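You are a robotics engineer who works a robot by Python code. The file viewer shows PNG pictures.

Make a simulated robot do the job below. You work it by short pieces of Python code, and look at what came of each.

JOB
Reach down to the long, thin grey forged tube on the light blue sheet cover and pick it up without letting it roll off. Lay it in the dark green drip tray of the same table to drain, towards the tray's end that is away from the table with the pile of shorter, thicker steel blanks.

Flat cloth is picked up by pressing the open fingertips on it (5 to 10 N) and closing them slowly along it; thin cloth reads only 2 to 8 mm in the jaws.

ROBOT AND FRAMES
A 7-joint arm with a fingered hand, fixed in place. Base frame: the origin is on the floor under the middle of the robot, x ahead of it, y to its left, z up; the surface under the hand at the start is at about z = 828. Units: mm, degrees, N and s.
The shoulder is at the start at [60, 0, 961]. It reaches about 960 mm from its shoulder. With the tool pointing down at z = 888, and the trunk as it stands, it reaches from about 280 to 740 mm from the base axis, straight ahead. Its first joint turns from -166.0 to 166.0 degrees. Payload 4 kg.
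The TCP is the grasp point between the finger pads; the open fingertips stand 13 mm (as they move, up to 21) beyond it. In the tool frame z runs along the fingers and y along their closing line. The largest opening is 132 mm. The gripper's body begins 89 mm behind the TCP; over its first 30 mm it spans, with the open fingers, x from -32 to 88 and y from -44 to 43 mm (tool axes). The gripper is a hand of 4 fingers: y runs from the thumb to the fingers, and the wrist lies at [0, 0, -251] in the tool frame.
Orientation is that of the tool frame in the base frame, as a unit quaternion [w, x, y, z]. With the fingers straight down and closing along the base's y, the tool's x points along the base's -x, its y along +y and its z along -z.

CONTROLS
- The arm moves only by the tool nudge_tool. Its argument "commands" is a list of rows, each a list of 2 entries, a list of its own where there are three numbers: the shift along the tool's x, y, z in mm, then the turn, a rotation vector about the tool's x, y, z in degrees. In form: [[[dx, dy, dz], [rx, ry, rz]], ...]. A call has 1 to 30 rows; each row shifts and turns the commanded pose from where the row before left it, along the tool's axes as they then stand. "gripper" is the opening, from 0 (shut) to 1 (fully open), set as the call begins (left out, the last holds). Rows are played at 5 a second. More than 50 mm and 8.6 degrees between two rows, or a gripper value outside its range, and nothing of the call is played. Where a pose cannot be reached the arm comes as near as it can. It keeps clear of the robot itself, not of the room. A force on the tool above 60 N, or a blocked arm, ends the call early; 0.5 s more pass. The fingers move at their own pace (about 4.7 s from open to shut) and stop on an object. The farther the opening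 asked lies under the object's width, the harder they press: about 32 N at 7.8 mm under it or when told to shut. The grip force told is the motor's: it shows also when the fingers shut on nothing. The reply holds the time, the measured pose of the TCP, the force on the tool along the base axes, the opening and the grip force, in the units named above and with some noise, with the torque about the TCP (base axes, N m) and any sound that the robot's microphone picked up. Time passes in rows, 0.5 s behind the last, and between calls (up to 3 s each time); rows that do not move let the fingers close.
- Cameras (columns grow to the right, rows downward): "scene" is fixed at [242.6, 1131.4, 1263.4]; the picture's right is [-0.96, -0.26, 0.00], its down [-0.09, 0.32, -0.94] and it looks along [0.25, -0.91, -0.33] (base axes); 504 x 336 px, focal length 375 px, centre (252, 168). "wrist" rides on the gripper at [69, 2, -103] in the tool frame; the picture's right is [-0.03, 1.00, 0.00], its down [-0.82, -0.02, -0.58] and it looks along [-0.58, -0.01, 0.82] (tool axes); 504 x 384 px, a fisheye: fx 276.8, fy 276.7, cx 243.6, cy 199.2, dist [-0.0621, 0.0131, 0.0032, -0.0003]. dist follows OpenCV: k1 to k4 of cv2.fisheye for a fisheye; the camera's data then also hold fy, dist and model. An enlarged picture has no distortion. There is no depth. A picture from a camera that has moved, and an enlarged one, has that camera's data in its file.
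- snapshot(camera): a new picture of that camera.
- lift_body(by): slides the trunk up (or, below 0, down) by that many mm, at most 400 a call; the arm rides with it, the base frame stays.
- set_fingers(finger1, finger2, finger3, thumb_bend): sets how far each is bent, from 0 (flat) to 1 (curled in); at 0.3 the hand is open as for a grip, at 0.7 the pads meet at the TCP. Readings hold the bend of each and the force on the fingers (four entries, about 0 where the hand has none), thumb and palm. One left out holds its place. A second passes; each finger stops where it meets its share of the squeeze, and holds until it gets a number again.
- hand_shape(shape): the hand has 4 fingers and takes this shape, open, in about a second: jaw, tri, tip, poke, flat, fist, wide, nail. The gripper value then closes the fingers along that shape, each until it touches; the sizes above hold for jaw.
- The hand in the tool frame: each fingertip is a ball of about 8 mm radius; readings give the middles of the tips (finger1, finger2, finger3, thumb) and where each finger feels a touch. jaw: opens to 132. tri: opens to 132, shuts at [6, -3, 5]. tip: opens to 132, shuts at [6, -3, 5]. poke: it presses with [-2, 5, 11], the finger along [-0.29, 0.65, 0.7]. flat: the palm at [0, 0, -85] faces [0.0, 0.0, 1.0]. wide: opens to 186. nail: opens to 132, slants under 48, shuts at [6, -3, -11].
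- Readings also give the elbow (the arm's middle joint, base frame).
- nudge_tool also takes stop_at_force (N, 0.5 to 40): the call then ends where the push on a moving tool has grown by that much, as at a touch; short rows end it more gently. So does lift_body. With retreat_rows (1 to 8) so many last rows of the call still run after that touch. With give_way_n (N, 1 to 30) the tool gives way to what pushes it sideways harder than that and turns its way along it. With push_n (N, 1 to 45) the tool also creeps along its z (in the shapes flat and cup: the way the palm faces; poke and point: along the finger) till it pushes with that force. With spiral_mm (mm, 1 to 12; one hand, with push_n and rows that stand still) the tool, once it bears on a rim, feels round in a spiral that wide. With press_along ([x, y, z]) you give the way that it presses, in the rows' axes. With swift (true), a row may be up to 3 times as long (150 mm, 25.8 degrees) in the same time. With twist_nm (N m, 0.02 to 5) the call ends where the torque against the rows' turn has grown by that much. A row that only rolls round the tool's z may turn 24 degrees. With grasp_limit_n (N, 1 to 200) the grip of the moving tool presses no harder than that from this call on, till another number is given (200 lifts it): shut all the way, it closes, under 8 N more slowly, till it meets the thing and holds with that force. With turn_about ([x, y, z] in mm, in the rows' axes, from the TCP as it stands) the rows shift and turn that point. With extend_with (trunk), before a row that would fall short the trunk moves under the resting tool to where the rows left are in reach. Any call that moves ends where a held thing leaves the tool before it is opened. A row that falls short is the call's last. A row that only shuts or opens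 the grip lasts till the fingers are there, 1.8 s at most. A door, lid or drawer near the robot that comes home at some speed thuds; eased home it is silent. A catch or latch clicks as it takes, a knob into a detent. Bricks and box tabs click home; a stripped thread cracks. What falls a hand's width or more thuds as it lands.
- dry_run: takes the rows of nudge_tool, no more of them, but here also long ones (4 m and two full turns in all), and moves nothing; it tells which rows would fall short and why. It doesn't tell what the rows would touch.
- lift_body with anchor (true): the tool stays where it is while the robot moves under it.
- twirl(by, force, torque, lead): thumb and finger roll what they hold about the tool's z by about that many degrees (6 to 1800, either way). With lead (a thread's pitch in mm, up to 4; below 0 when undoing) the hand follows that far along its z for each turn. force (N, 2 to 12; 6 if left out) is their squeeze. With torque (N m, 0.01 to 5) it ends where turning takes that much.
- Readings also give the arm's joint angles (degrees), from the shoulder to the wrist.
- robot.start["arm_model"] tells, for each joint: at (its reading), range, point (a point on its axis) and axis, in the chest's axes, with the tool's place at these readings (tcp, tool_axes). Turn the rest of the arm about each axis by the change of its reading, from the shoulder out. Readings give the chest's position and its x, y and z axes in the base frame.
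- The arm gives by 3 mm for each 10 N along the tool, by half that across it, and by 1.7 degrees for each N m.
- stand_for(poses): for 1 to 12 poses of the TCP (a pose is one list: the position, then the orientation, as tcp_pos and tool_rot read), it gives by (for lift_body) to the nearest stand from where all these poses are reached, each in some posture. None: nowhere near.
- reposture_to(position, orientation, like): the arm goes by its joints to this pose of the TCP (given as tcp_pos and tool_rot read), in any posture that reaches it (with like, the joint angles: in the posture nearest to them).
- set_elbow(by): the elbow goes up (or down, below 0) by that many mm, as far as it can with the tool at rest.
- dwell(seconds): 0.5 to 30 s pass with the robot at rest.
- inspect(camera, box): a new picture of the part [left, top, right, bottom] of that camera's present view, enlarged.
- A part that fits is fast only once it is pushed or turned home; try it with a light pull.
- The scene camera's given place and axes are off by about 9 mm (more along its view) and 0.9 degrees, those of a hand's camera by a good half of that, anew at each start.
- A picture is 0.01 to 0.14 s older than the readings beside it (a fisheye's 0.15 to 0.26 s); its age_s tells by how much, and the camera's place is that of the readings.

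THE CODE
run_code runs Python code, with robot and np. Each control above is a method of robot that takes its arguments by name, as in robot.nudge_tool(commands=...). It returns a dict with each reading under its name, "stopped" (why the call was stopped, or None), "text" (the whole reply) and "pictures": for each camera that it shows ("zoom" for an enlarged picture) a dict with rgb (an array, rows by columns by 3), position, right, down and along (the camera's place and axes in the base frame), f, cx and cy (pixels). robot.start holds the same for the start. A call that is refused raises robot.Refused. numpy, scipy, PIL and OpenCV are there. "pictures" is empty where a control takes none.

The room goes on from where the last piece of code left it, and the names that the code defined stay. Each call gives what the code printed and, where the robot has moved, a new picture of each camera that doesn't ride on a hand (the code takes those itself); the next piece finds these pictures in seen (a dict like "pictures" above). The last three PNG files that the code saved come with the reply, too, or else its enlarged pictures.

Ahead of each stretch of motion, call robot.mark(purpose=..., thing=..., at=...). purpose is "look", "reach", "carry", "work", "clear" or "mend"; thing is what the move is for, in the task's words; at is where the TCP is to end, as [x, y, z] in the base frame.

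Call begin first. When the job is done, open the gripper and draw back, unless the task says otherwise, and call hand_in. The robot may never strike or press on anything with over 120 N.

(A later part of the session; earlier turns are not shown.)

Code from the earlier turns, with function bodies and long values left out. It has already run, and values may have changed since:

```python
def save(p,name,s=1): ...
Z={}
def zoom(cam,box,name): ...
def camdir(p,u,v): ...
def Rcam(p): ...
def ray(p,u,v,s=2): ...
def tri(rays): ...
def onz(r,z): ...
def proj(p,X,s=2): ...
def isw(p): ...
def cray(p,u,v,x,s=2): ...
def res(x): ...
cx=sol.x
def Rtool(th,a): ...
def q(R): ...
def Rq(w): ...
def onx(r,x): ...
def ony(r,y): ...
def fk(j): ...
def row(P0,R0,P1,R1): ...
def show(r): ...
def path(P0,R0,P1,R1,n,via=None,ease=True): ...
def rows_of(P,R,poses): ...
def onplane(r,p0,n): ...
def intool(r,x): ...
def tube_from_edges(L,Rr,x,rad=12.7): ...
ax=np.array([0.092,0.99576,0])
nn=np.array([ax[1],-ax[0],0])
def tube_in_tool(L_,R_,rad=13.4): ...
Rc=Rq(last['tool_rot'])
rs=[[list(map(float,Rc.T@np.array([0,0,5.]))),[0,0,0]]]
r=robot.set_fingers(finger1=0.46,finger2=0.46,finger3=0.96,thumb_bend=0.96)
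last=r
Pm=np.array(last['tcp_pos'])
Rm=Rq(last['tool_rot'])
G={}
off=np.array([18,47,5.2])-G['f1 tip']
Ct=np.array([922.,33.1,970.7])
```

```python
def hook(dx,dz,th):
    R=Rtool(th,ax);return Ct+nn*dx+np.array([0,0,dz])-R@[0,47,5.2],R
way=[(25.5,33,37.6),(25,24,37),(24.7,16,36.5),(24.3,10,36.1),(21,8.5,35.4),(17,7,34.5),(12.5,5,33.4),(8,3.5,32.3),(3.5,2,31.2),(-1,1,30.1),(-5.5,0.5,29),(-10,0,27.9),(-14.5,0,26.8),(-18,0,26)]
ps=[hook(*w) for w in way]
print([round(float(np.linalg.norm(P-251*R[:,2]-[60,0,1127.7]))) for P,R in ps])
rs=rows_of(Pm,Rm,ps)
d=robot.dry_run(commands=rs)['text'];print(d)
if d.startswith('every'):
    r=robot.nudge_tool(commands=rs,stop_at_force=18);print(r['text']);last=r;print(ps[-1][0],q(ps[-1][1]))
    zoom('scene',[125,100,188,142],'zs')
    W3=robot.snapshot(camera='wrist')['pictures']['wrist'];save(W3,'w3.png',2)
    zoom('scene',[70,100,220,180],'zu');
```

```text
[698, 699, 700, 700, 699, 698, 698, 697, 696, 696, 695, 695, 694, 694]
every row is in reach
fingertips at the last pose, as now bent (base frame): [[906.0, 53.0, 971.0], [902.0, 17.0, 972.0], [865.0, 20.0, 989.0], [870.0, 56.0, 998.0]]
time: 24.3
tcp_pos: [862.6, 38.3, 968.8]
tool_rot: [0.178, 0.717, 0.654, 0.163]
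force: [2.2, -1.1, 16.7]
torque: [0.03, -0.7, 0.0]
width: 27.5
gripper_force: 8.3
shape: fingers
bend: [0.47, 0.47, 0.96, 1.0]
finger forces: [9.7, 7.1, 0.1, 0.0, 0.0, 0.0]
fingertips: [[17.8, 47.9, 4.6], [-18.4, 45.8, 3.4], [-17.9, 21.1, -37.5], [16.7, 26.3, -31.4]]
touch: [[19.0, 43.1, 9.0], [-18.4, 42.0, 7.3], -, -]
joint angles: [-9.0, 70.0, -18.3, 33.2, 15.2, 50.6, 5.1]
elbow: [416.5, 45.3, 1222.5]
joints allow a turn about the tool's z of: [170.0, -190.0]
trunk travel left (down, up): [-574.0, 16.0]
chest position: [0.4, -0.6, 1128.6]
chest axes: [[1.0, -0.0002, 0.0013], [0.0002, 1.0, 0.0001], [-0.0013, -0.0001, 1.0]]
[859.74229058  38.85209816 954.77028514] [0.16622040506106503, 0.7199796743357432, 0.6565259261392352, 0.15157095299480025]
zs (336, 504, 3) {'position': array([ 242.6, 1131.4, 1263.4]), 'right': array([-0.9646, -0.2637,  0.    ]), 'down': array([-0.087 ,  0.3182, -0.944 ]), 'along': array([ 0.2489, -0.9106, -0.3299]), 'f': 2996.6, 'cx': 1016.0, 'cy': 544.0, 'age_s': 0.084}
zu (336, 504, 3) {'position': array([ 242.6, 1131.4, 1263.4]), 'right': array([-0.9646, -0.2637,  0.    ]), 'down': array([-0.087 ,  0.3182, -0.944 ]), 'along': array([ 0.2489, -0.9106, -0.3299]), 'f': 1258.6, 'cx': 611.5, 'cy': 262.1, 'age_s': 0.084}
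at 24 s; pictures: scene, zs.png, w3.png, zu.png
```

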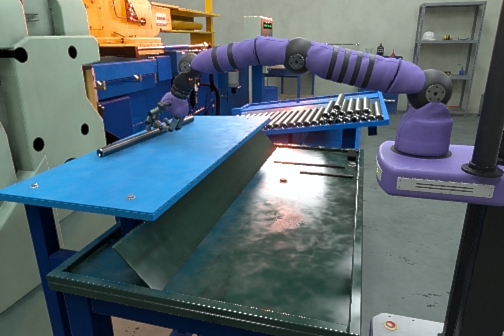

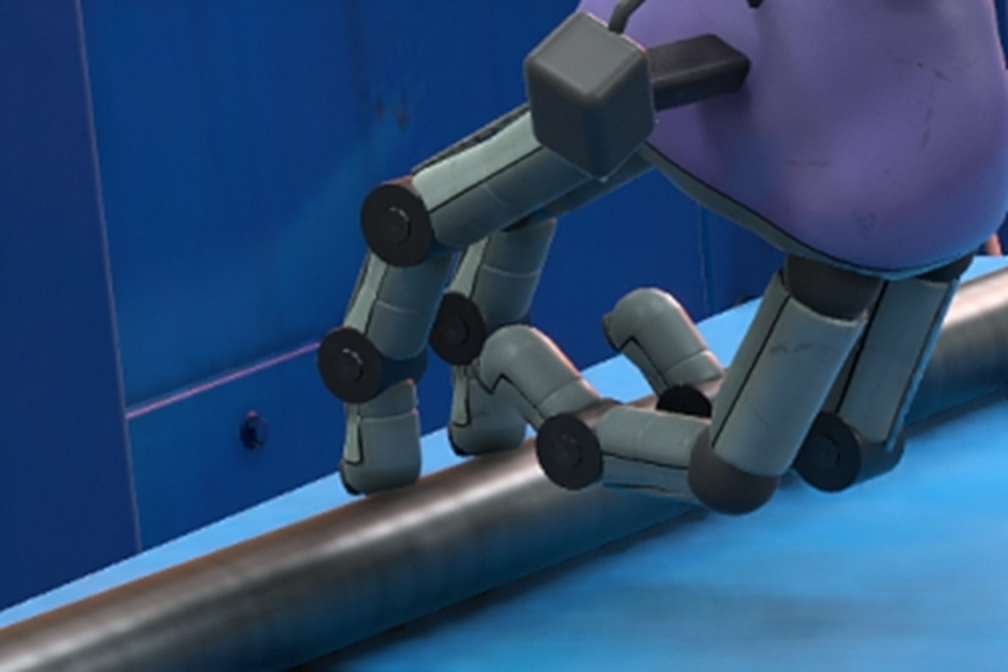

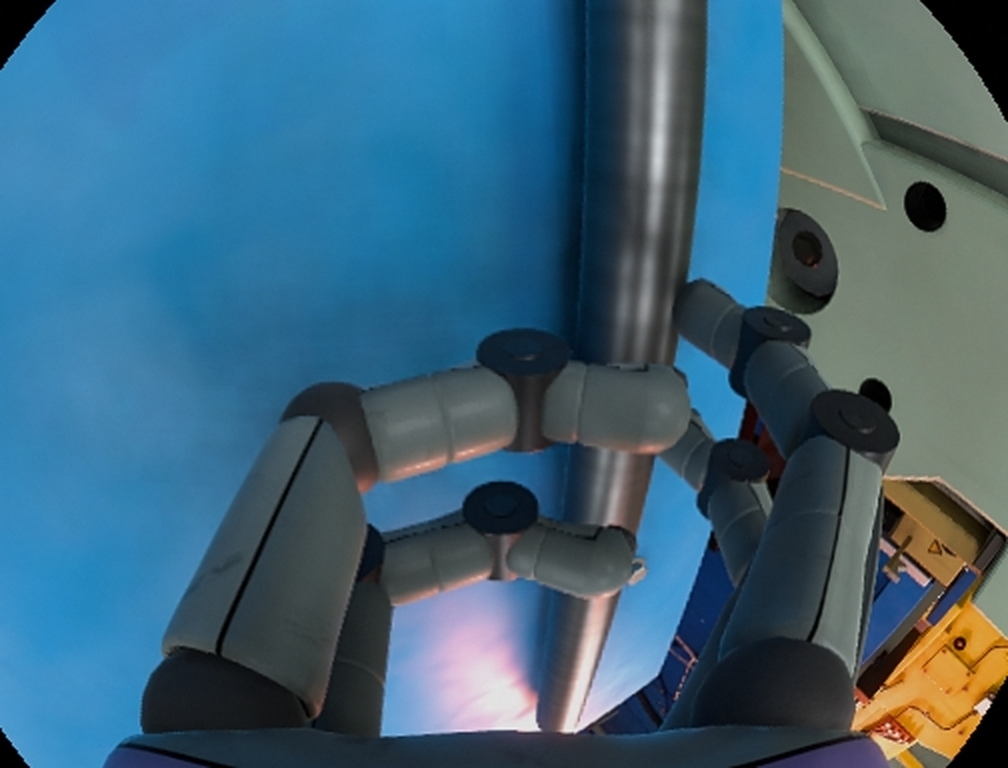

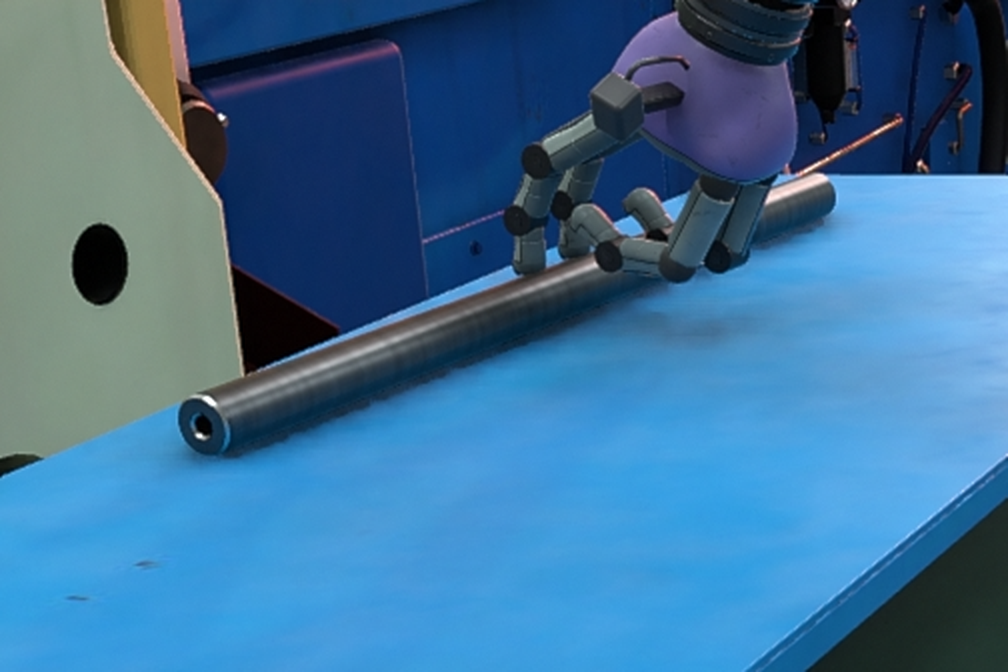

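```python
Pm=np.array(last['tcp_pos']);Rm=Rq(last['tool_rot'])
Z['W3']=W3
print(tube_in_tool([('W3',587,2),('W3',581,300),('W3',541,650)],[('W3',707,2),('W3',691,270),('W3',599,650)]))
print(onz(cray(Z['zu'],202,426,cx),970.3),onz(cray(Z['za'],177,432,cx),970.3))
for t in last['fingertips']: print((Pm+Rm@t).round(1))
zoom('wrist',[220,0,420,200],'zt');
```

```text
(array([902.4,  34.6, 971.4]), array([ 0. , 36.6, 16.5]), array([1.   , 0.007, 0.001]))
[922.35246674 287.10376378 970.3       ] [948.62428886 283.68121977 970.3       ]
[908.5  51.9 987.2]
[902.8  16.1 987.2]
[ 862.    20.3 1011.8]
[ 872.6   54.1 1008.9]
zt (504, 504, 3) {'position': array([ 822.7,  111.4, 1061.7]), 'right': array([ 0.8789, -0.1052,  0.4652]), 'down': array([-0.3594, -0.7874,  0.5009]), 'along': array([ 0.3136, -0.6075, -0.7298]), 'f': 423.1, 'cx': 52.4, 'cy': 502.3, 'age_s': 0.235}
at 24 s; pictures: zt.png
```

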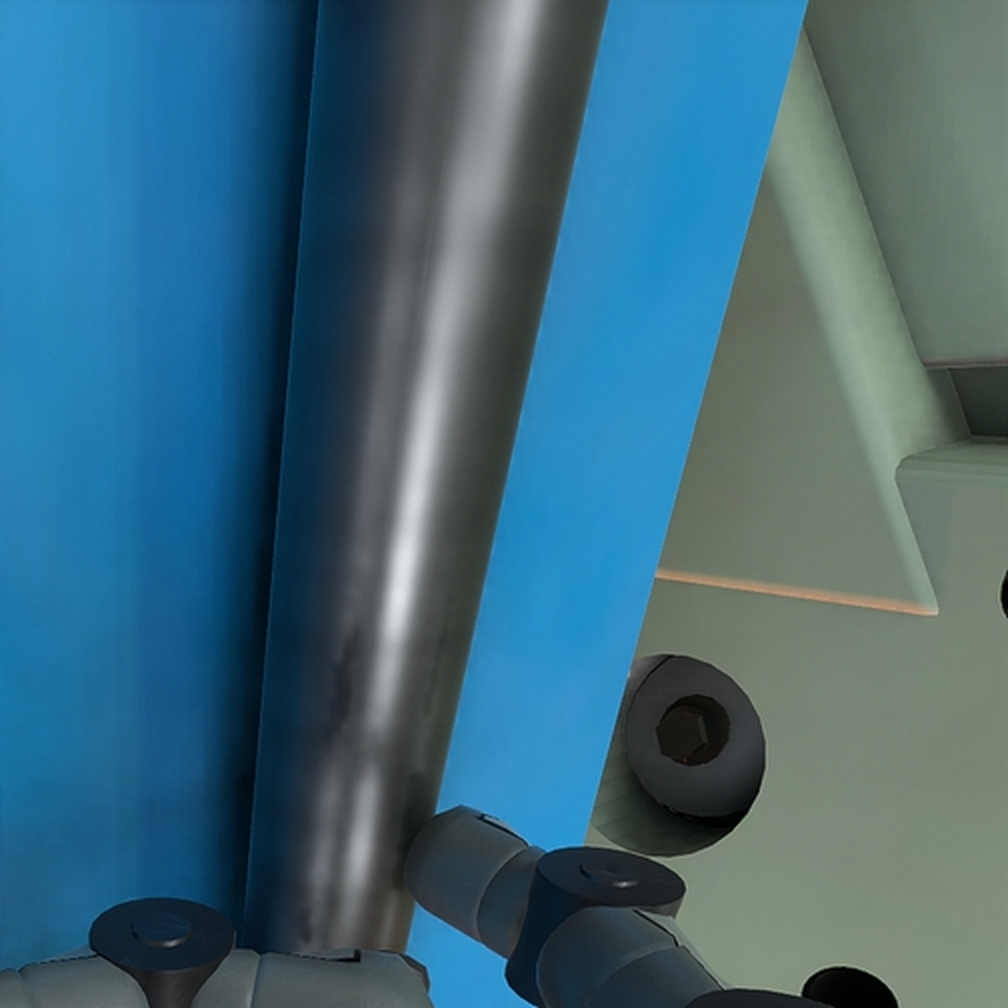

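```python
Pc,Rc=ps[-1]
Ct=np.array([902.4,34.9,970.7])
way=[(2.5,12,27.3),(3,23,28),(10,24,28.8),(19,18,29.8),(24,8,30.4),(24,-1.5,30.3),(21,-5,29.4),(17,-8,28.2),(12,-10,26.8),(7,-10,25.6),(2,-10,24.4),(-3,-10,23.2),(-8,-10,22),(-13,-10,20.9),(-18,-10,19.8),(-21,-10,19.1)]
ps=[hook(*w) for w in way]
print([round(float(np.linalg.norm(P-251*R[:,2]-[60,0,1127.7]))) for P,R in ps])
rs=rows_of(Pc,Rc,ps)
d=robot.dry_run(commands=rs)['text'];print(d)
if d.startswith('every'):
    r=robot.nudge_tool(commands=rs);print(r['text']);last=r;print(ps[-1][0],q(ps[-1][1]))
    Pm=np.array(last['tcp_pos']);Rm=Rq(last['tool_rot'])
    for t in last['fingertips']: print((Pm+Rm@t).round(1))
    zoom('scene',[140,100,203,142],'zs')
    W3=robot.snapshot(camera='wrist')['pictures']['wrist'];save(W3,'w3.png',2);Z['W3']=W3
    zoom('scene',[70,100,220,180],'zu');
```

```text
[691, 690, 694, 698, 700, 700, 700, 700, 700, 700, 700, 699, 699, 699, 698, 698]
every row is in reach
fingertips at the last pose, as now bent (base frame): [[883.0, 55.0, 962.0], [878.0, 19.0, 962.0], [842.0, 22.0, 993.0], [852.0, 58.0, 990.0]]
time: 25.5
tcp_pos: [876.6, 37.2, 971.5]
tool_rot: [0.187, 0.714, 0.652, 0.172]
force: [-0.4, -0.2, -0.3]
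torque: [-0.01, -0.01, -0.02]
width: 24.2
gripper_force: 0.1
shape: fingers
bend: [0.52, 0.53, 0.96, 0.99]
finger forces: [0.0, 0.1, 0.1, 0.1, 0.1, 0.0]
fingertips: [[18.3, 38.6, 5.7], [-17.7, 36.0, 4.5], [-17.9, 21.1, -37.5], [17.9, 27.6, -31.0]]
joint angles: [-8.2, 72.2, -18.5, 28.2, 14.9, 51.6, 5.9]
elbow: [415.5, 38.7, 1208.7]
joints allow a turn about the tool's z of: [170.0, -190.0]
trunk travel left (down, up): [-574.0, 16.0]
chest position: [0.8, 0.6, 1127.7]
chest axes: [[1.0, -0.0002, -0.0004], [0.0002, 1.0, 0.0], [0.0004, 0.0, 1.0]]
stopped in row 4: the held thing left the tool; the commanded pose is now the measured one
[835.57047738  41.07449594 950.23449309] [0.12259260062908395, 0.7286775753282555, 0.6644572576866777, 0.11178818449296196]
[914.5  52.1 985.5]
[908.4  16.5 985.2]
[ 874.9   19.3 1014.5]
[ 887.    54.2 1012.1]
zs (336, 504, 3) {'position': array([ 242.6, 1131.4, 1263.4]), 'right': array([-0.9646, -0.2637,  0.    ]), 'down': array([-0.087 ,  0.3182, -0.944 ]), 'along': array([ 0.2489, -0.9106, -0.3299]), 'f': 2996.6, 'cx': 896.0, 'cy': 544.0, 'age_s': 0.109}
zu (336, 504, 3) {'position': array([ 242.6, 1131.4, 1263.4]), 'right': array([-0.9646, -0.2637,  0.    ]), 'down': array([-0.087 ,  0.3182, -0.944 ]), 'along': array([ 0.2489, -0.9106, -0.3299]), 'f': 1258.6, 'cx': 611.5, 'cy': 262.1, 'age_s': 0.109}
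at 25 s; pictures: scene, zs.png, w3.png, zu.png
```

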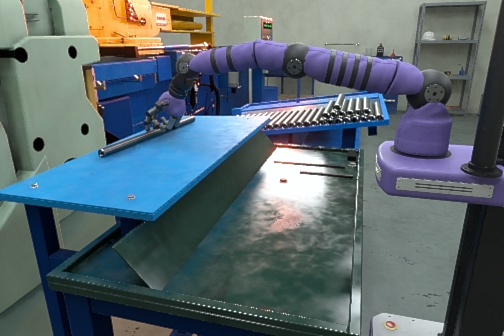

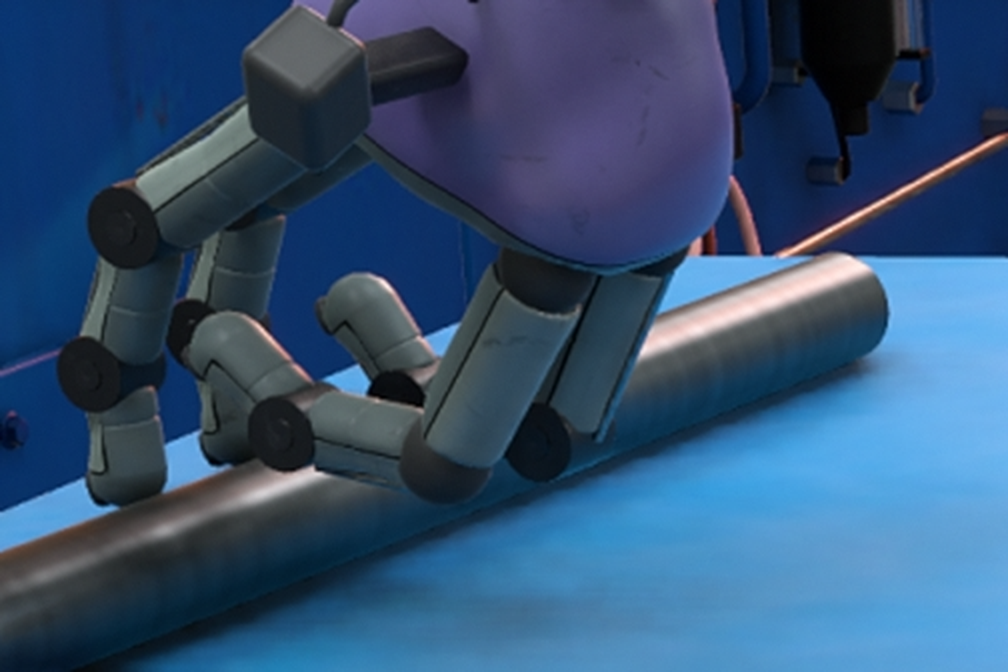

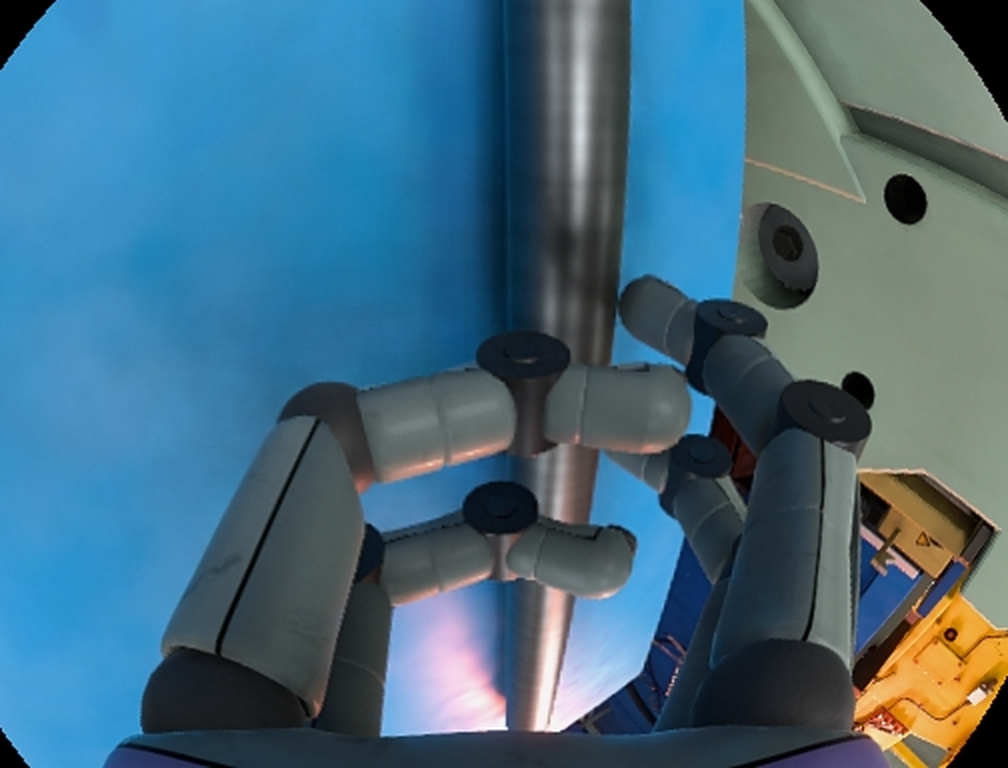

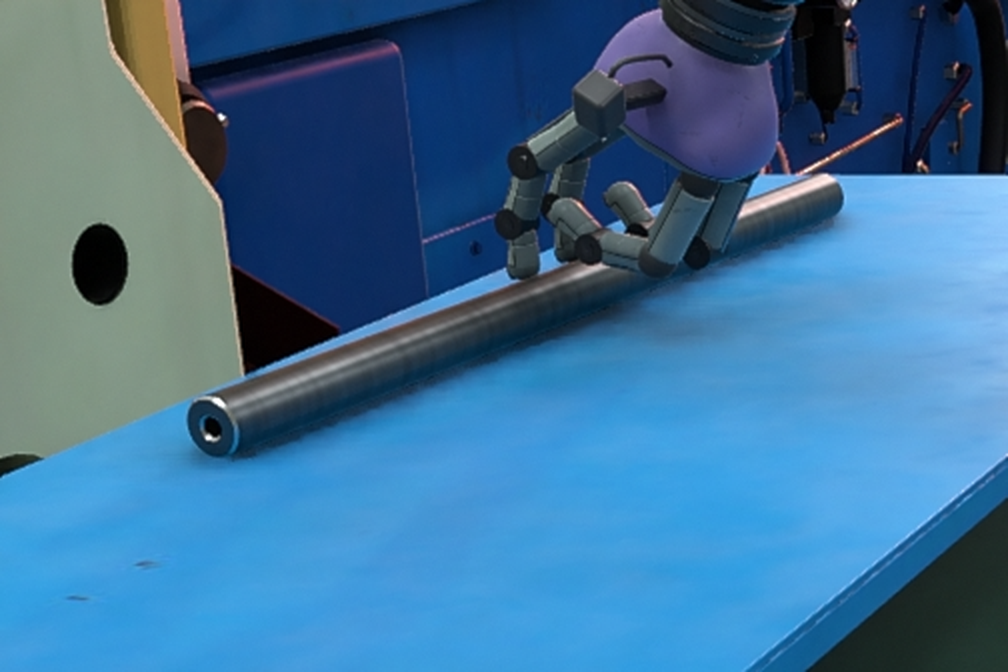

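```python
print(tube_in_tool([('W3',505,2),('W3',508,300),('W3',507,650)],[('W3',631,2),('W3',619,270),('W3',565,650)]))
r=robot.set_fingers(finger1=0.46,finger2=0.46);print(r['text']);last=r
zoom('wrist',[170,20,400,250],'zt');zoom('scene',[70,100,220,180],'zu');
```

```text
(array([900.3,  35.1, 966.7]), array([-0. , 18.4, 15.8]), array([ 1.   ,  0.002, -0.002]))
time: 26.4
tcp_pos: [876.5, 37.3, 971.9]
tool_rot: [0.188, 0.714, 0.652, 0.172]
force: [0.4, -0.8, 0.9]
mean force: [-0.28, -0.18, 0.08]
torque: [0.01, 0.01, -0.03]
width: 26.8
gripper_force: 0.0
shape: fingers
bend: [0.46, 0.46, 0.96, 0.99]
finger forces: [0.1, 0.1, 0.0, 0.0, 0.1, 0.1]
fingertips: [[17.3, 47.6, 4.1], [-17.5, 45.9, 4.2], [-17.9, 21.1, -37.5], [17.9, 27.6, -31.0]]
joint angles: [-8.2, 72.1, -18.4, 28.5, 14.9, 51.4, 5.8]
elbow: [423.7, 37.6, 1209.1]
trunk travel left (down, up): [-574.0, 16.0]
chest position: [0.7, 0.7, 1127.7]
chest axes: [[1.0, -0.0002, -0.0003], [0.0002, 1.0, -0.0001], [0.0003, 0.0001, 1.0]]
zt (504, 504, 3) {'position': array([ 833.3,  110.7, 1063. ]), 'right': array([ 0.8644, -0.1037,  0.492 ]), 'down': array([-0.3748, -0.7852,  0.4929]), 'along': array([ 0.3353, -0.6105, -0.7175]), 'f': 436.6, 'cx': 145.6, 'cy': 410.2, 'age_s': 0.239}
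zu (336, 504, 3) {'position': array([ 242.6, 1131.4, 1263.4]), 'right': array([-0.9646, -0.2637,  0.    ]), 'down': array([-0.087 ,  0.3182, -0.944 ]), 'along': array([ 0.2489, -0.9106, -0.3299]), 'f': 1258.6, 'cx': 611.5, 'cy': 262.1, 'age_s': 0.122}
at 26 s; pictures: scene, zt.png, zu.png
```

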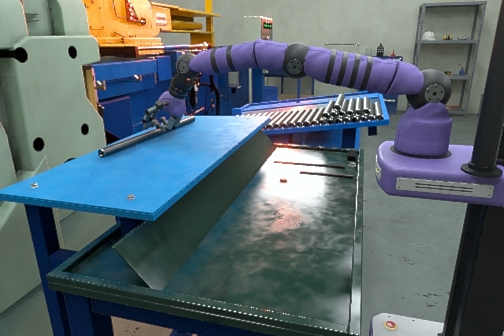

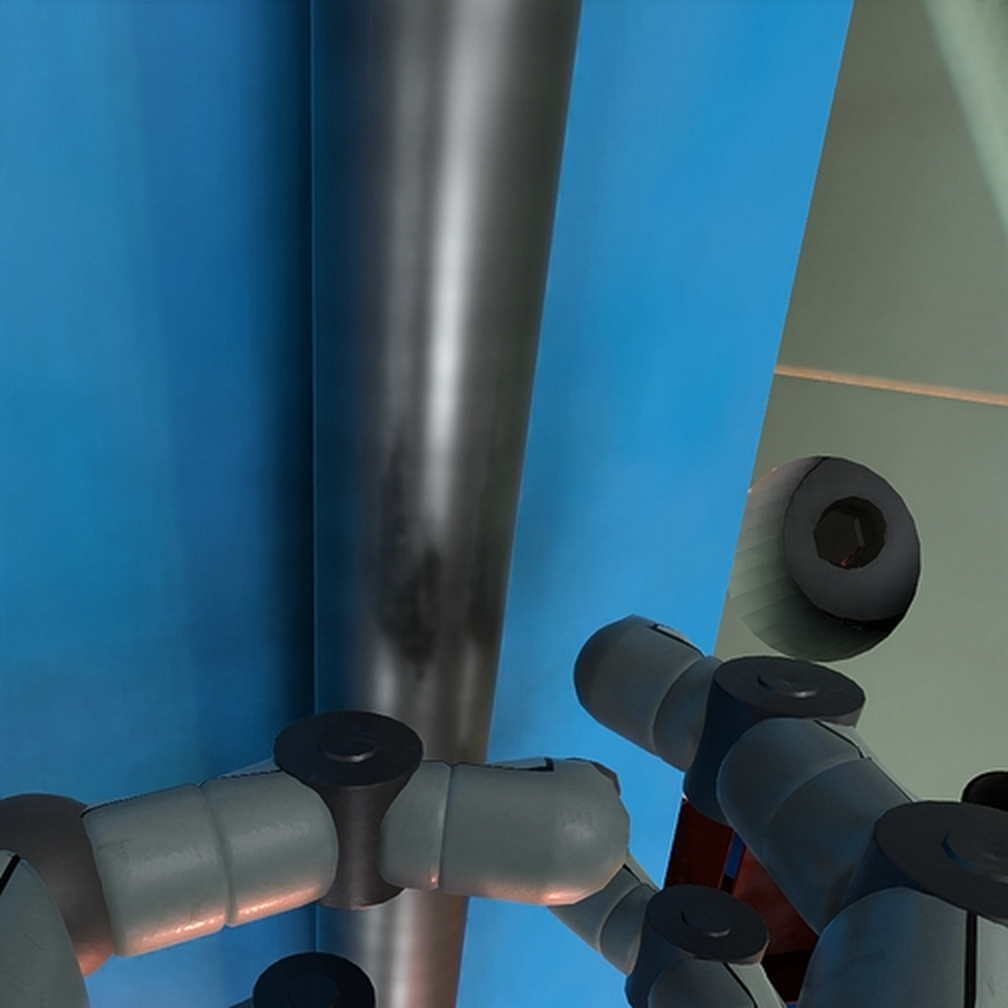

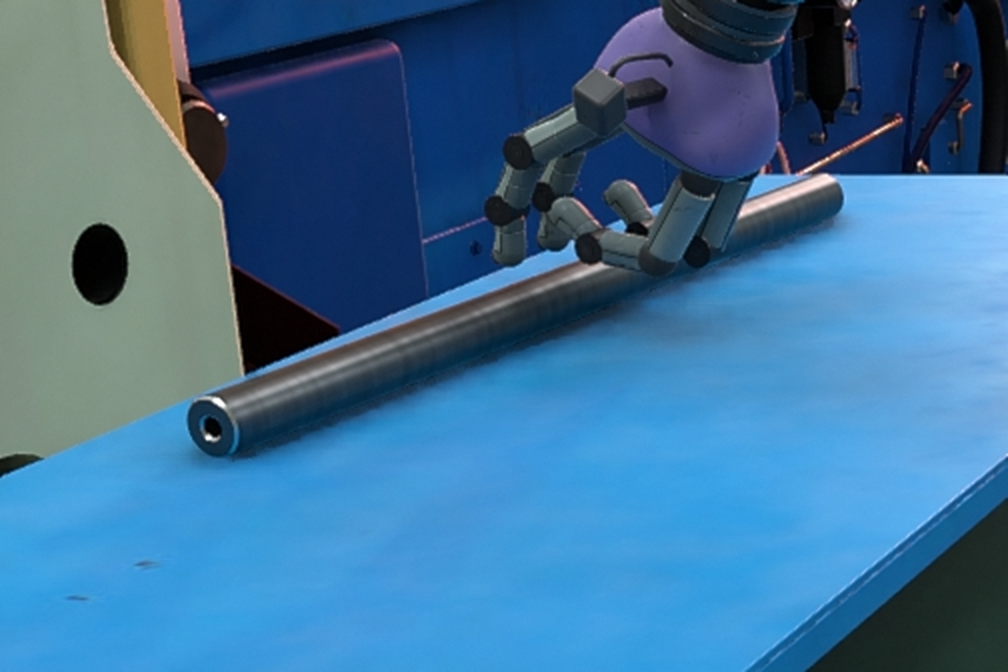

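```python
T=tube_in_tool([('zt',311,0),('zt',316,950)],[('zt',582,0),('zt',457,1000)]);print(T)
print(onz(cray(Z['zu'],211,428,cx),970.3))
Pm=np.array(last['tcp_pos']);Rm=Rq(last['tool_rot'])
Ct=np.array([897.2,35.4,970.7])
def hook(dx,dz,th):
    R=Rtool(th,ax);return Ct+nn*dx+np.array([0,0,dz])-R@[0,47,4.5],R
way=[(24,13,29.6),(24,3,29.4),(23.5,-4,29),(21.5,-7.5,28.3),(17,-9.5,27),(12,-10,25.7),(7,-10,24.5),(2,-10,23.3),(-3,-10,22.1),(-8,-10,20.9),(-13,-10,19.8),(-18,-10,18.7),(-21,-10,18)]
ps=[hook(*w) for w in way]
print([round(float(np.linalg.norm(P-251*R[:,2]-[60,0,1127.7]))) for P,R in ps])
rs=rows_of(Pm,Rm,ps)
d=robot.dry_run(commands=rs)['text'];print(d)
if d.startswith('every') and abs(T[0][0]-897.2)<2.5:
    r=robot.nudge_tool(commands=rs);print(r['text']);last=r;print(ps[-1][0],q(ps[-1][1]))
    Pm=np.array(last['tcp_pos']);Rm=Rq(last['tool_rot'])
    for t in last['fingertips']: print((Pm+Rm@t).round(1))
    zoom('scene',[140,100,203,142],'zs')
    zoom('wrist',[200,20,430,250],'zt')
    zoom('scene',[70,100,220,180],'zu');
```

```text
(array([896. ,  35.5, 970.7]), array([-0. , 16.5, 10.7]), array([1.   , 0.003, 0.01 ]))
[916.87063863 288.63907529 970.3       ]
[699, 699, 699, 700, 700, 700, 699, 699, 699, 699, 698, 698, 698]
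every row is in reach
fingertips at the last pose, as now bent (base frame): [[877.0, 55.0, 960.0], [874.0, 19.0, 960.0], [837.0, 23.0, 992.0], [847.0, 58.0, 989.0]]
time: 29.5
tcp_pos: [831.1, 41.3, 951.7]
tool_rot: [0.116, 0.729, 0.666, 0.107]
force: [1.0, 0.6, 3.2]
torque: [-0.06, -0.18, 0.01]
width: 26.9
gripper_force: 1.7
shape: fingers
bend: [0.46, 0.45, 0.96, 1.0]
finger forces: [1.6, 2.2, 0.0, 0.0, 0.0, 0.0]
fingertips: [[18.3, 49.6, 3.9], [-17.9, 49.5, 5.1], [-17.9, 21.1, -37.5], [18.3, 27.2, -31.9]]
touch: [[17.7, 49.9, 13.4], [-19.3, 52.1, 14.0], -, -]
joint angles: [-8.0, 71.9, -17.1, 28.7, 14.8, 62.4, 5.4]
elbow: [417.9, 37.0, 1211.0]
joints allow a turn about the tool's z of: [170.0, -180.0]
trunk travel left (down, up): [-574.0, 16.0]
chest position: [0.4, 0.6, 1127.7]
chest axes: [[1.0, -0.0002, 0.0], [0.0002, 1.0, 0.0], [0.0, 0.0, 1.0]]
[830.39427523  41.57229722 950.45595559] [0.11559225725943947, 0.7298207893564933, 0.6654997171829915, 0.10540480024216528]
[880.9  55.2 963.5]
[877.9  19.1 962.3]
[837.8  22.7 993.9]
[848.6  58.  990.5]
zs (336, 504, 3) {'position': array([ 242.6, 1131.4, 1263.4]), 'right': array([-0.9646, -0.2637,  0.    ]), 'down': array([-0.087 ,  0.3182, -0.944 ]), 'along': array([ 0.2489, -0.9106, -0.3299]), 'f': 2996.6, 'cx': 896.0, 'cy': 544.0, 'age_s': 0.081}
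zt (504, 504, 3) {'position': array([ 807.1,  111.9, 1054.6]), 'right': array([ 0.9409, -0.1094,  0.3203]), 'down': array([-0.2755, -0.7972,  0.5372]), 'along': array([ 0.1967, -0.5936, -0.7803]), 'f': 399.0, 'cx': 76.7, 'cy': 411.4, 'age_s': 0.227}
zu (336, 504, 3) {'position': array([ 242.6, 1131.4, 1263.4]), 'right': array([-0.9646, -0.2637,  0.    ]), 'down': array([-0.087 ,  0.3182, -0.944 ]), 'along': array([ 0.2489, -0.9106, -0.3299]), 'f': 1258.6, 'cx': 611.5, 'cy': 262.1, 'age_s': 0.105}
at 30 s; pictures: scene, zs.png, zt.png, zu.png
```

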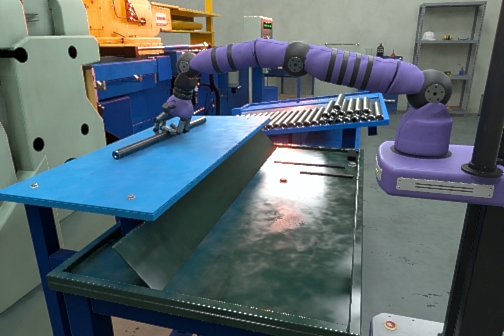

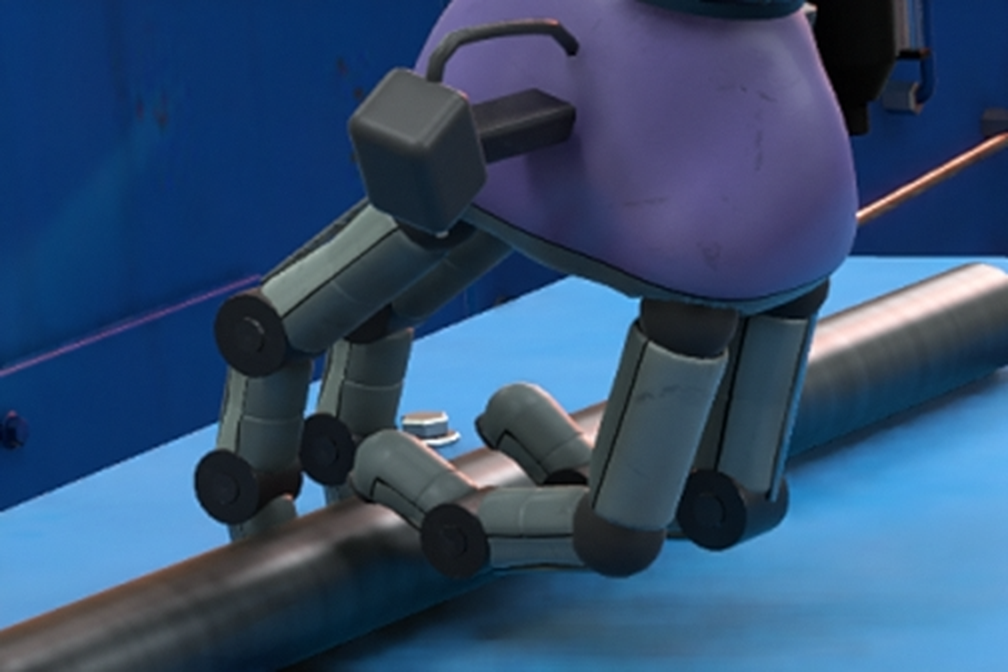

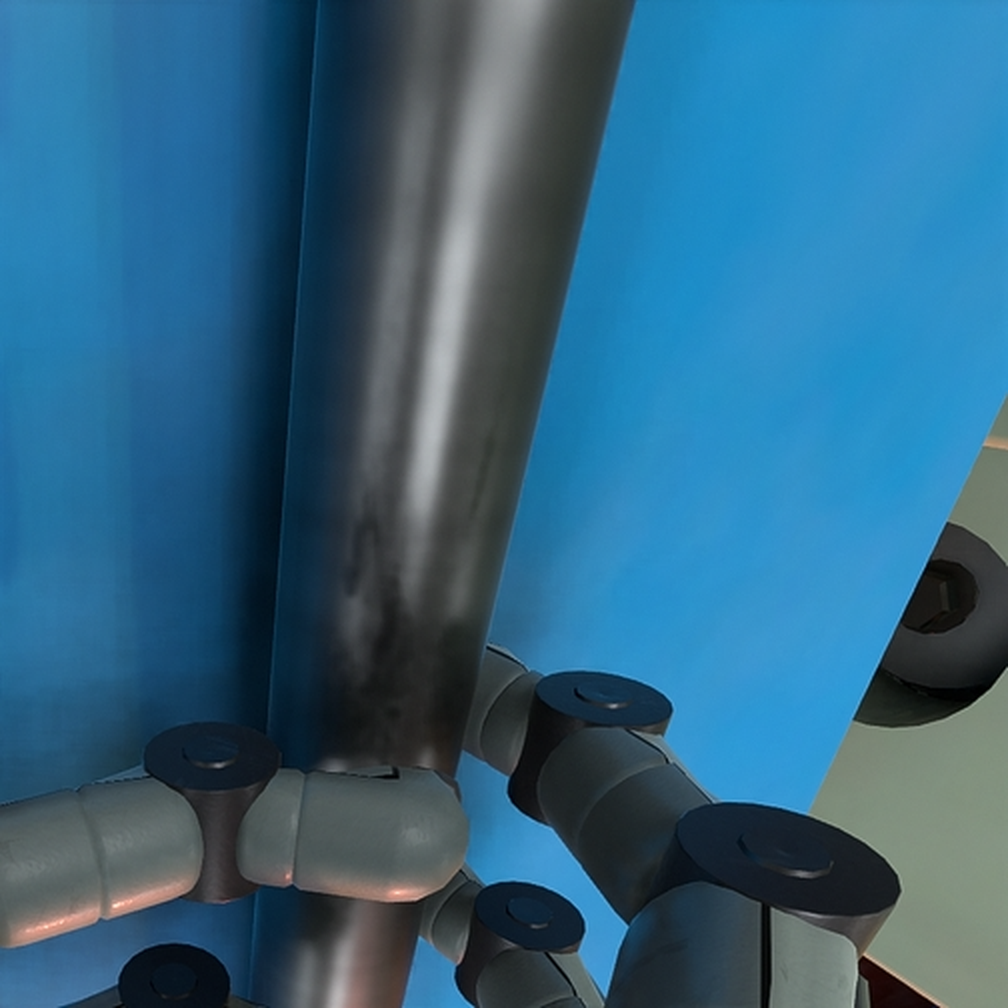

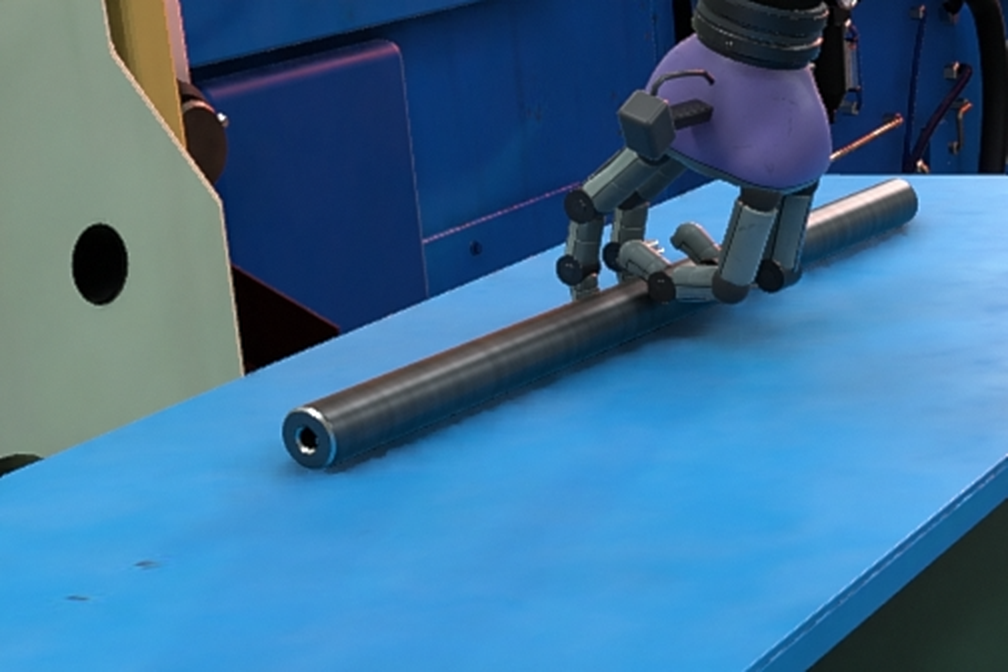

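```python
Pc,Rc=ps[-1]
print(onz(cray(Z['zs'],425,420,cx),962.7))
dxs=[-26,-34,-44,-54,-64,-74,-84,-94,-103,-111,-118,-123,-127,-129.5,-131,-131]
ths=[17,15.8,14.5,13.4,12.5,11.7,11,10.5,10,9.6,9.2,8.8,8.4,8,7.5,6.5]
way=[(a,-9.7,b) for a,b in zip(dxs,ths)]+[(-126,-6,4.5),(-120,-1,2),(-116,3,0)]
ps=[hook(*w) for w in way]
print([round(float(np.linalg.norm(P-251*R[:,2]-[60,0,1127.7]))) for P,R in ps])
rs=rows_of(Pc,Rc,ps)
d=robot.dry_run(commands=rs)['text'];print(d)
if d.startswith('every'):
    r=robot.nudge_tool(commands=rs);print(r['text']);last=r;print(ps[-1][0],q(ps[-1][1]))
    Pm=np.array(last['tcp_pos']);Rm=Rq(last['tool_rot'])
    for t in last['fingertips']: print((Pm+Rm@t).round(1))
    zoom('scene',[170,105,233,147],'zs')
    zoom('wrist',[170,20,400,250],'zt')
    zoom('scene',[120,100,270,190],'zu');
```

```text
[ 925.4645294  -101.83513547  962.7       ]
[697, 694, 690, 684, 679, 672, 665, 658, 651, 645, 640, 637, 635, 634, 635, 639, 653, 671, 684]
every row is in reach
fingertips at the last pose, as now bent (base frame): [[786.0, 64.0, 975.0], [785.0, 27.0, 974.0], [754.0, 30.0, 1016.0], [764.0, 66.0, 1013.0]]
time: 34.6
tcp_pos: [733.4, 49.9, 977.8]
tool_rot: [-0.001, 0.739, 0.674, -0.001]
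force: [0.0, 0.0, 0.0]
torque: [0.01, 0.02, 0.0]
width: 26.8
gripper_force: 0.1
shape: fingers
bend: [0.49, 0.46, 0.96, 0.99]
finger forces: [0.0, 0.1, 0.0, 0.0, 0.0, 0.0]
fingertips: [[18.0, 43.0, 5.9], [-17.9, 46.8, 4.7], [-17.9, 21.1, -37.5], [18.3, 27.2, -31.9]]
joint angles: [-9.1, 63.6, -15.2, 39.3, 13.9, 78.5, 4.6]
elbow: [403.2, 44.5, 1261.7]
joints allow a turn about the tool's z of: [180.0, -190.0]
trunk travel left (down, up): [-574.0, 16.0]
chest position: [0.8, 0.6, 1127.7]
chest axes: [[1.0, -0.0002, -0.0004], [0.0002, 1.0, 0.0], [0.0004, 0.0, 1.0]]
[734.89116628  50.39599572 978.2       ] [0.0, 0.7389180972985216, 0.6737952548695579, 0.0]
[777.9  63.9 971.8]
[778.3  27.8 973. ]
[ 752.9   30.1 1015.2]
[ 762.3   65.6 1009.6]
zs (336, 504, 3) {'position': array([ 242.6, 1131.4, 1263.4]), 'right': array([-0.9646, -0.2637,  0.    ]), 'down': array([-0.087 ,  0.3182, -0.944 ]), 'along': array([ 0.2489, -0.9106, -0.3299]), 'f': 2996.6, 'cx': 656.0, 'cy': 504.0, 'age_s': 0.072}
zt (504, 504, 3) {'position': array([ 743.9,  117.8, 1081.9]), 'right': array([ 0.993 , -0.1182, -0.0049]), 'down': array([-0.0937, -0.8111,  0.5774]), 'along': array([-0.0721, -0.5729, -0.8164]), 'f': 436.6, 'cx': 145.6, 'cy': 410.2, 'age_s': 0.256}
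zu (336, 504, 3) {'position': array([ 242.6, 1131.4, 1263.4]), 'right': array([-0.9646, -0.2637,  0.    ]), 'down': array([-0.087 ,  0.3182, -0.944 ]), 'along': array([ 0.2489, -0.9106, -0.3299]), 'f': 1258.6, 'cx': 443.5, 'cy': 245.3, 'age_s': 0.072}
at 35 s; pictures: scene, zs.png, zt.png, zu.png
```

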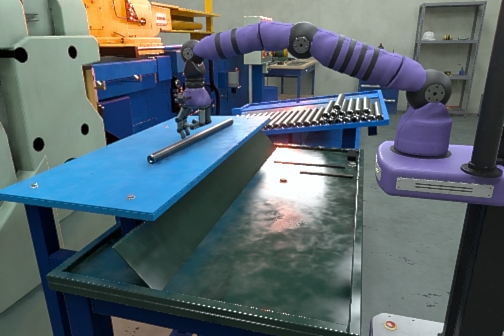

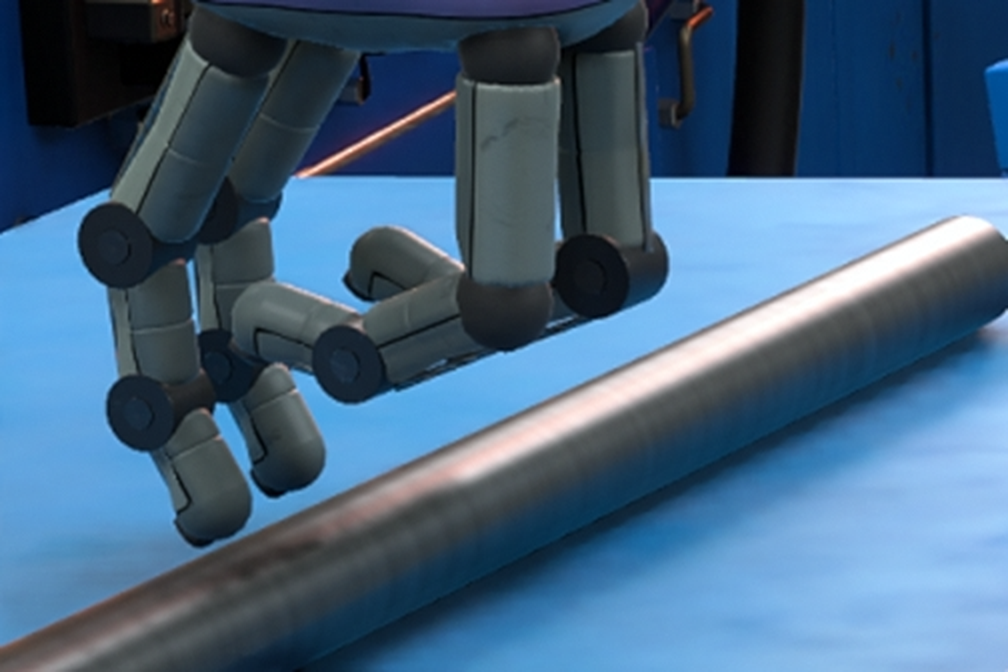

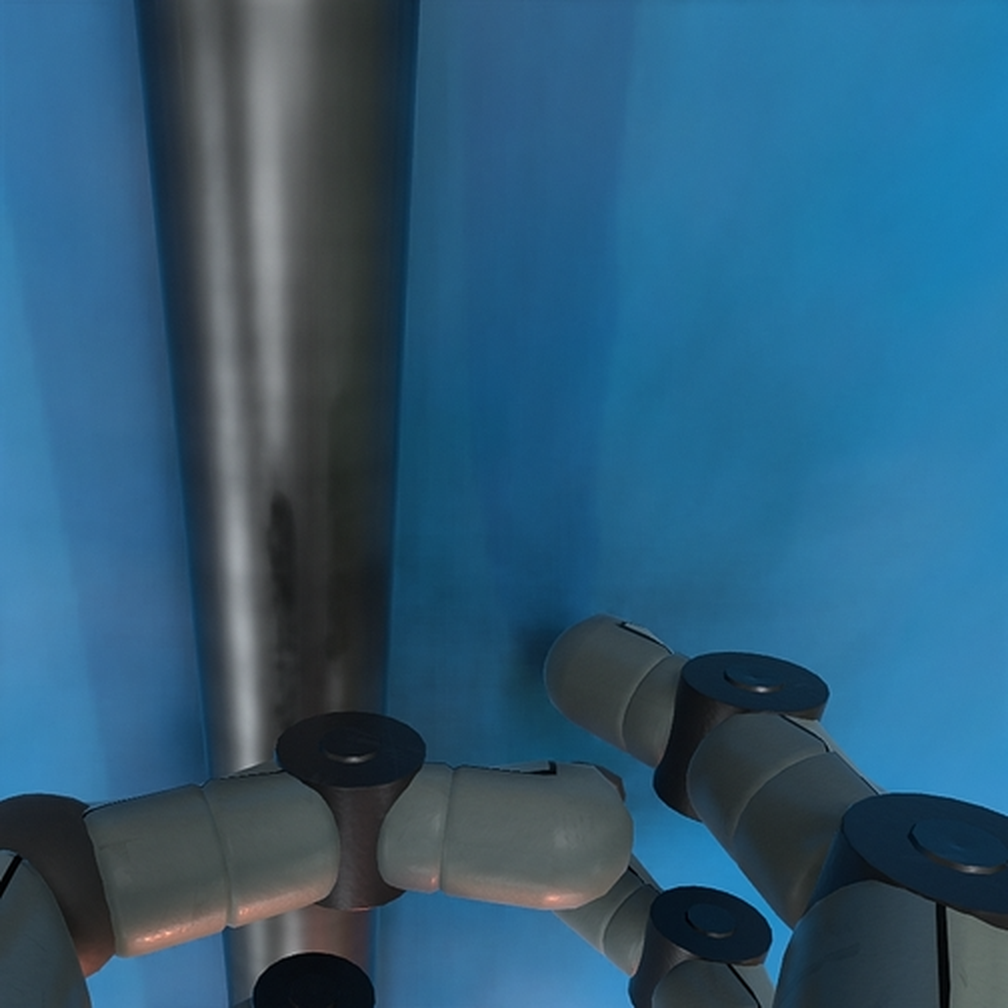

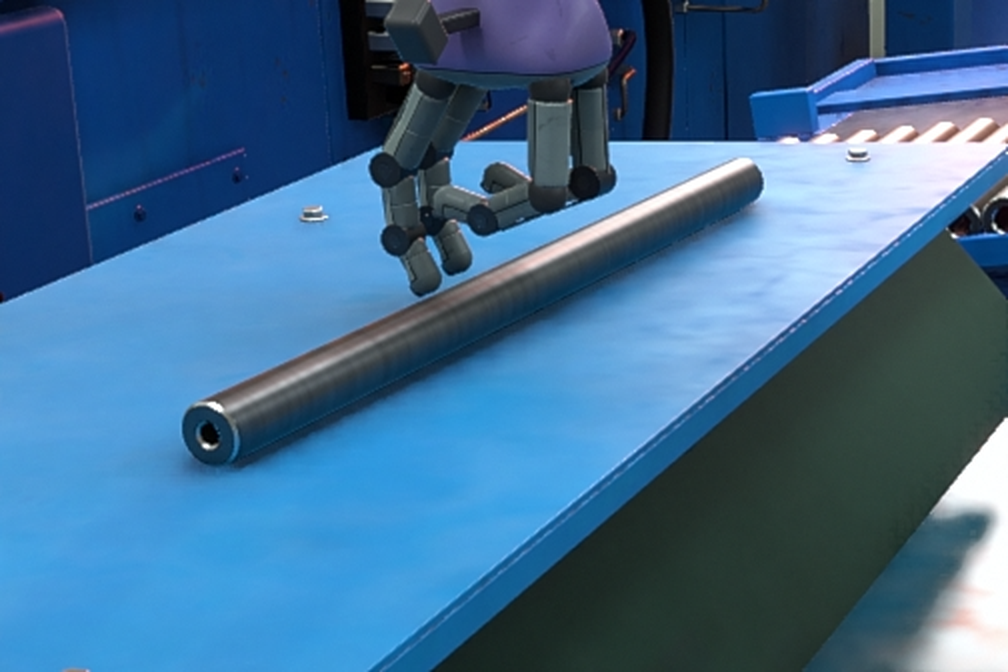

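```python
print(tube_in_tool([('zt',134,0),('zt',226,990)],[('zt',421,0),('zt',377,990)]))
print(onz(cray(Z['zu'],208,433,cx),970.3))
Pc,Rc=ps[-1]
r=robot.nudge_tool(commands=[[[0,0,-14],[0,0,0]],[[0,0,-11],[0,0,0]]]);print(r['time'],r['tcp_pos'],r['stopped'])
Pc=Pc+[0,0,25]
r=robot.nudge_tool(commands=[[[0,0,0],[0,0,0]]],gripper=0.38);print(r['text']);last=r
Pm=np.array(last['tcp_pos']);Rm=Rq(last['tool_rot'])
W3=robot.snapshot(camera='wrist')['pictures']['wrist'];save(W3,'w3.png',2);Z['W3']=W3
zoom('wrist',[170,20,400,250],'zt')
zoom('scene',[120,100,270,190],'zu');
```

```text
(array([735.5,  49.7, 975.1]), array([0. , 2.1, 2.7]), array([1.   , 0.001, 0.012]))
[755.87857651 300.84893421 970.3       ]
35.3 [734.8, 48.7, 1004.2] None
time: 36.2
tcp_pos: [733.3, 49.5, 1003.1]
tool_rot: [0.0, 0.74, 0.673, -0.001]
force: [0.0, -0.2, 0.1]
mean force: [-0.17, 0.0, -0.25]
torque: [0.01, -0.01, -0.01]
width: 49.3
gripper_force: 0.0
shape: jaw
bend: [0.55, 0.55, 0.55, 0.55]
finger forces: [0.1, 0.0, 0.0, 0.0, 0.0, 0.1]
fingertips: [[17.7, 32.8, 4.7], [-18.3, 33.2, 5.4], [-18.7, -33.1, 5.4], [17.4, -33.1, 4.6]]
joint angles: [-8.8, 62.6, -15.3, 36.6, 13.6, 82.0, 5.0]
elbow: [402.9, 42.0, 1265.4]
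joints allow a turn about the tool's z of: [170.0, -190.0]
trunk travel left (down, up): [-574.0, 16.0]
chest position: [0.7, 0.7, 1127.7]
chest axes: [[1.0, -0.0002, -0.0002], [0.0002, 1.0, -0.0001], [0.0002, 0.0001, 1.0]]
zt (504, 504, 3) {'position': array([ 742.5,  119.5, 1106.6]), 'right': array([ 0.9929, -0.1193, -0.0015]), 'down': array([-0.0965, -0.8099,  0.5786]), 'along': array([-0.0702, -0.5743, -0.8156]), 'f': 436.6, 'cx': 145.6, 'cy': 410.2, 'age_s': 0.232}
zu (336, 504, 3) {'position': array([ 242.6, 1131.4, 1263.4]), 'right': array([-0.9646, -0.2637,  0.    ]), 'down': array([-0.087 ,  0.3182, -0.944 ]), 'along': array([ 0.2489, -0.9106, -0.3299]), 'f': 1258.6, 'cx': 443.5, 'cy': 245.3, 'age_s': 0.115}
at 36 s; pictures: scene, w3.png, zt.png, zu.png
```

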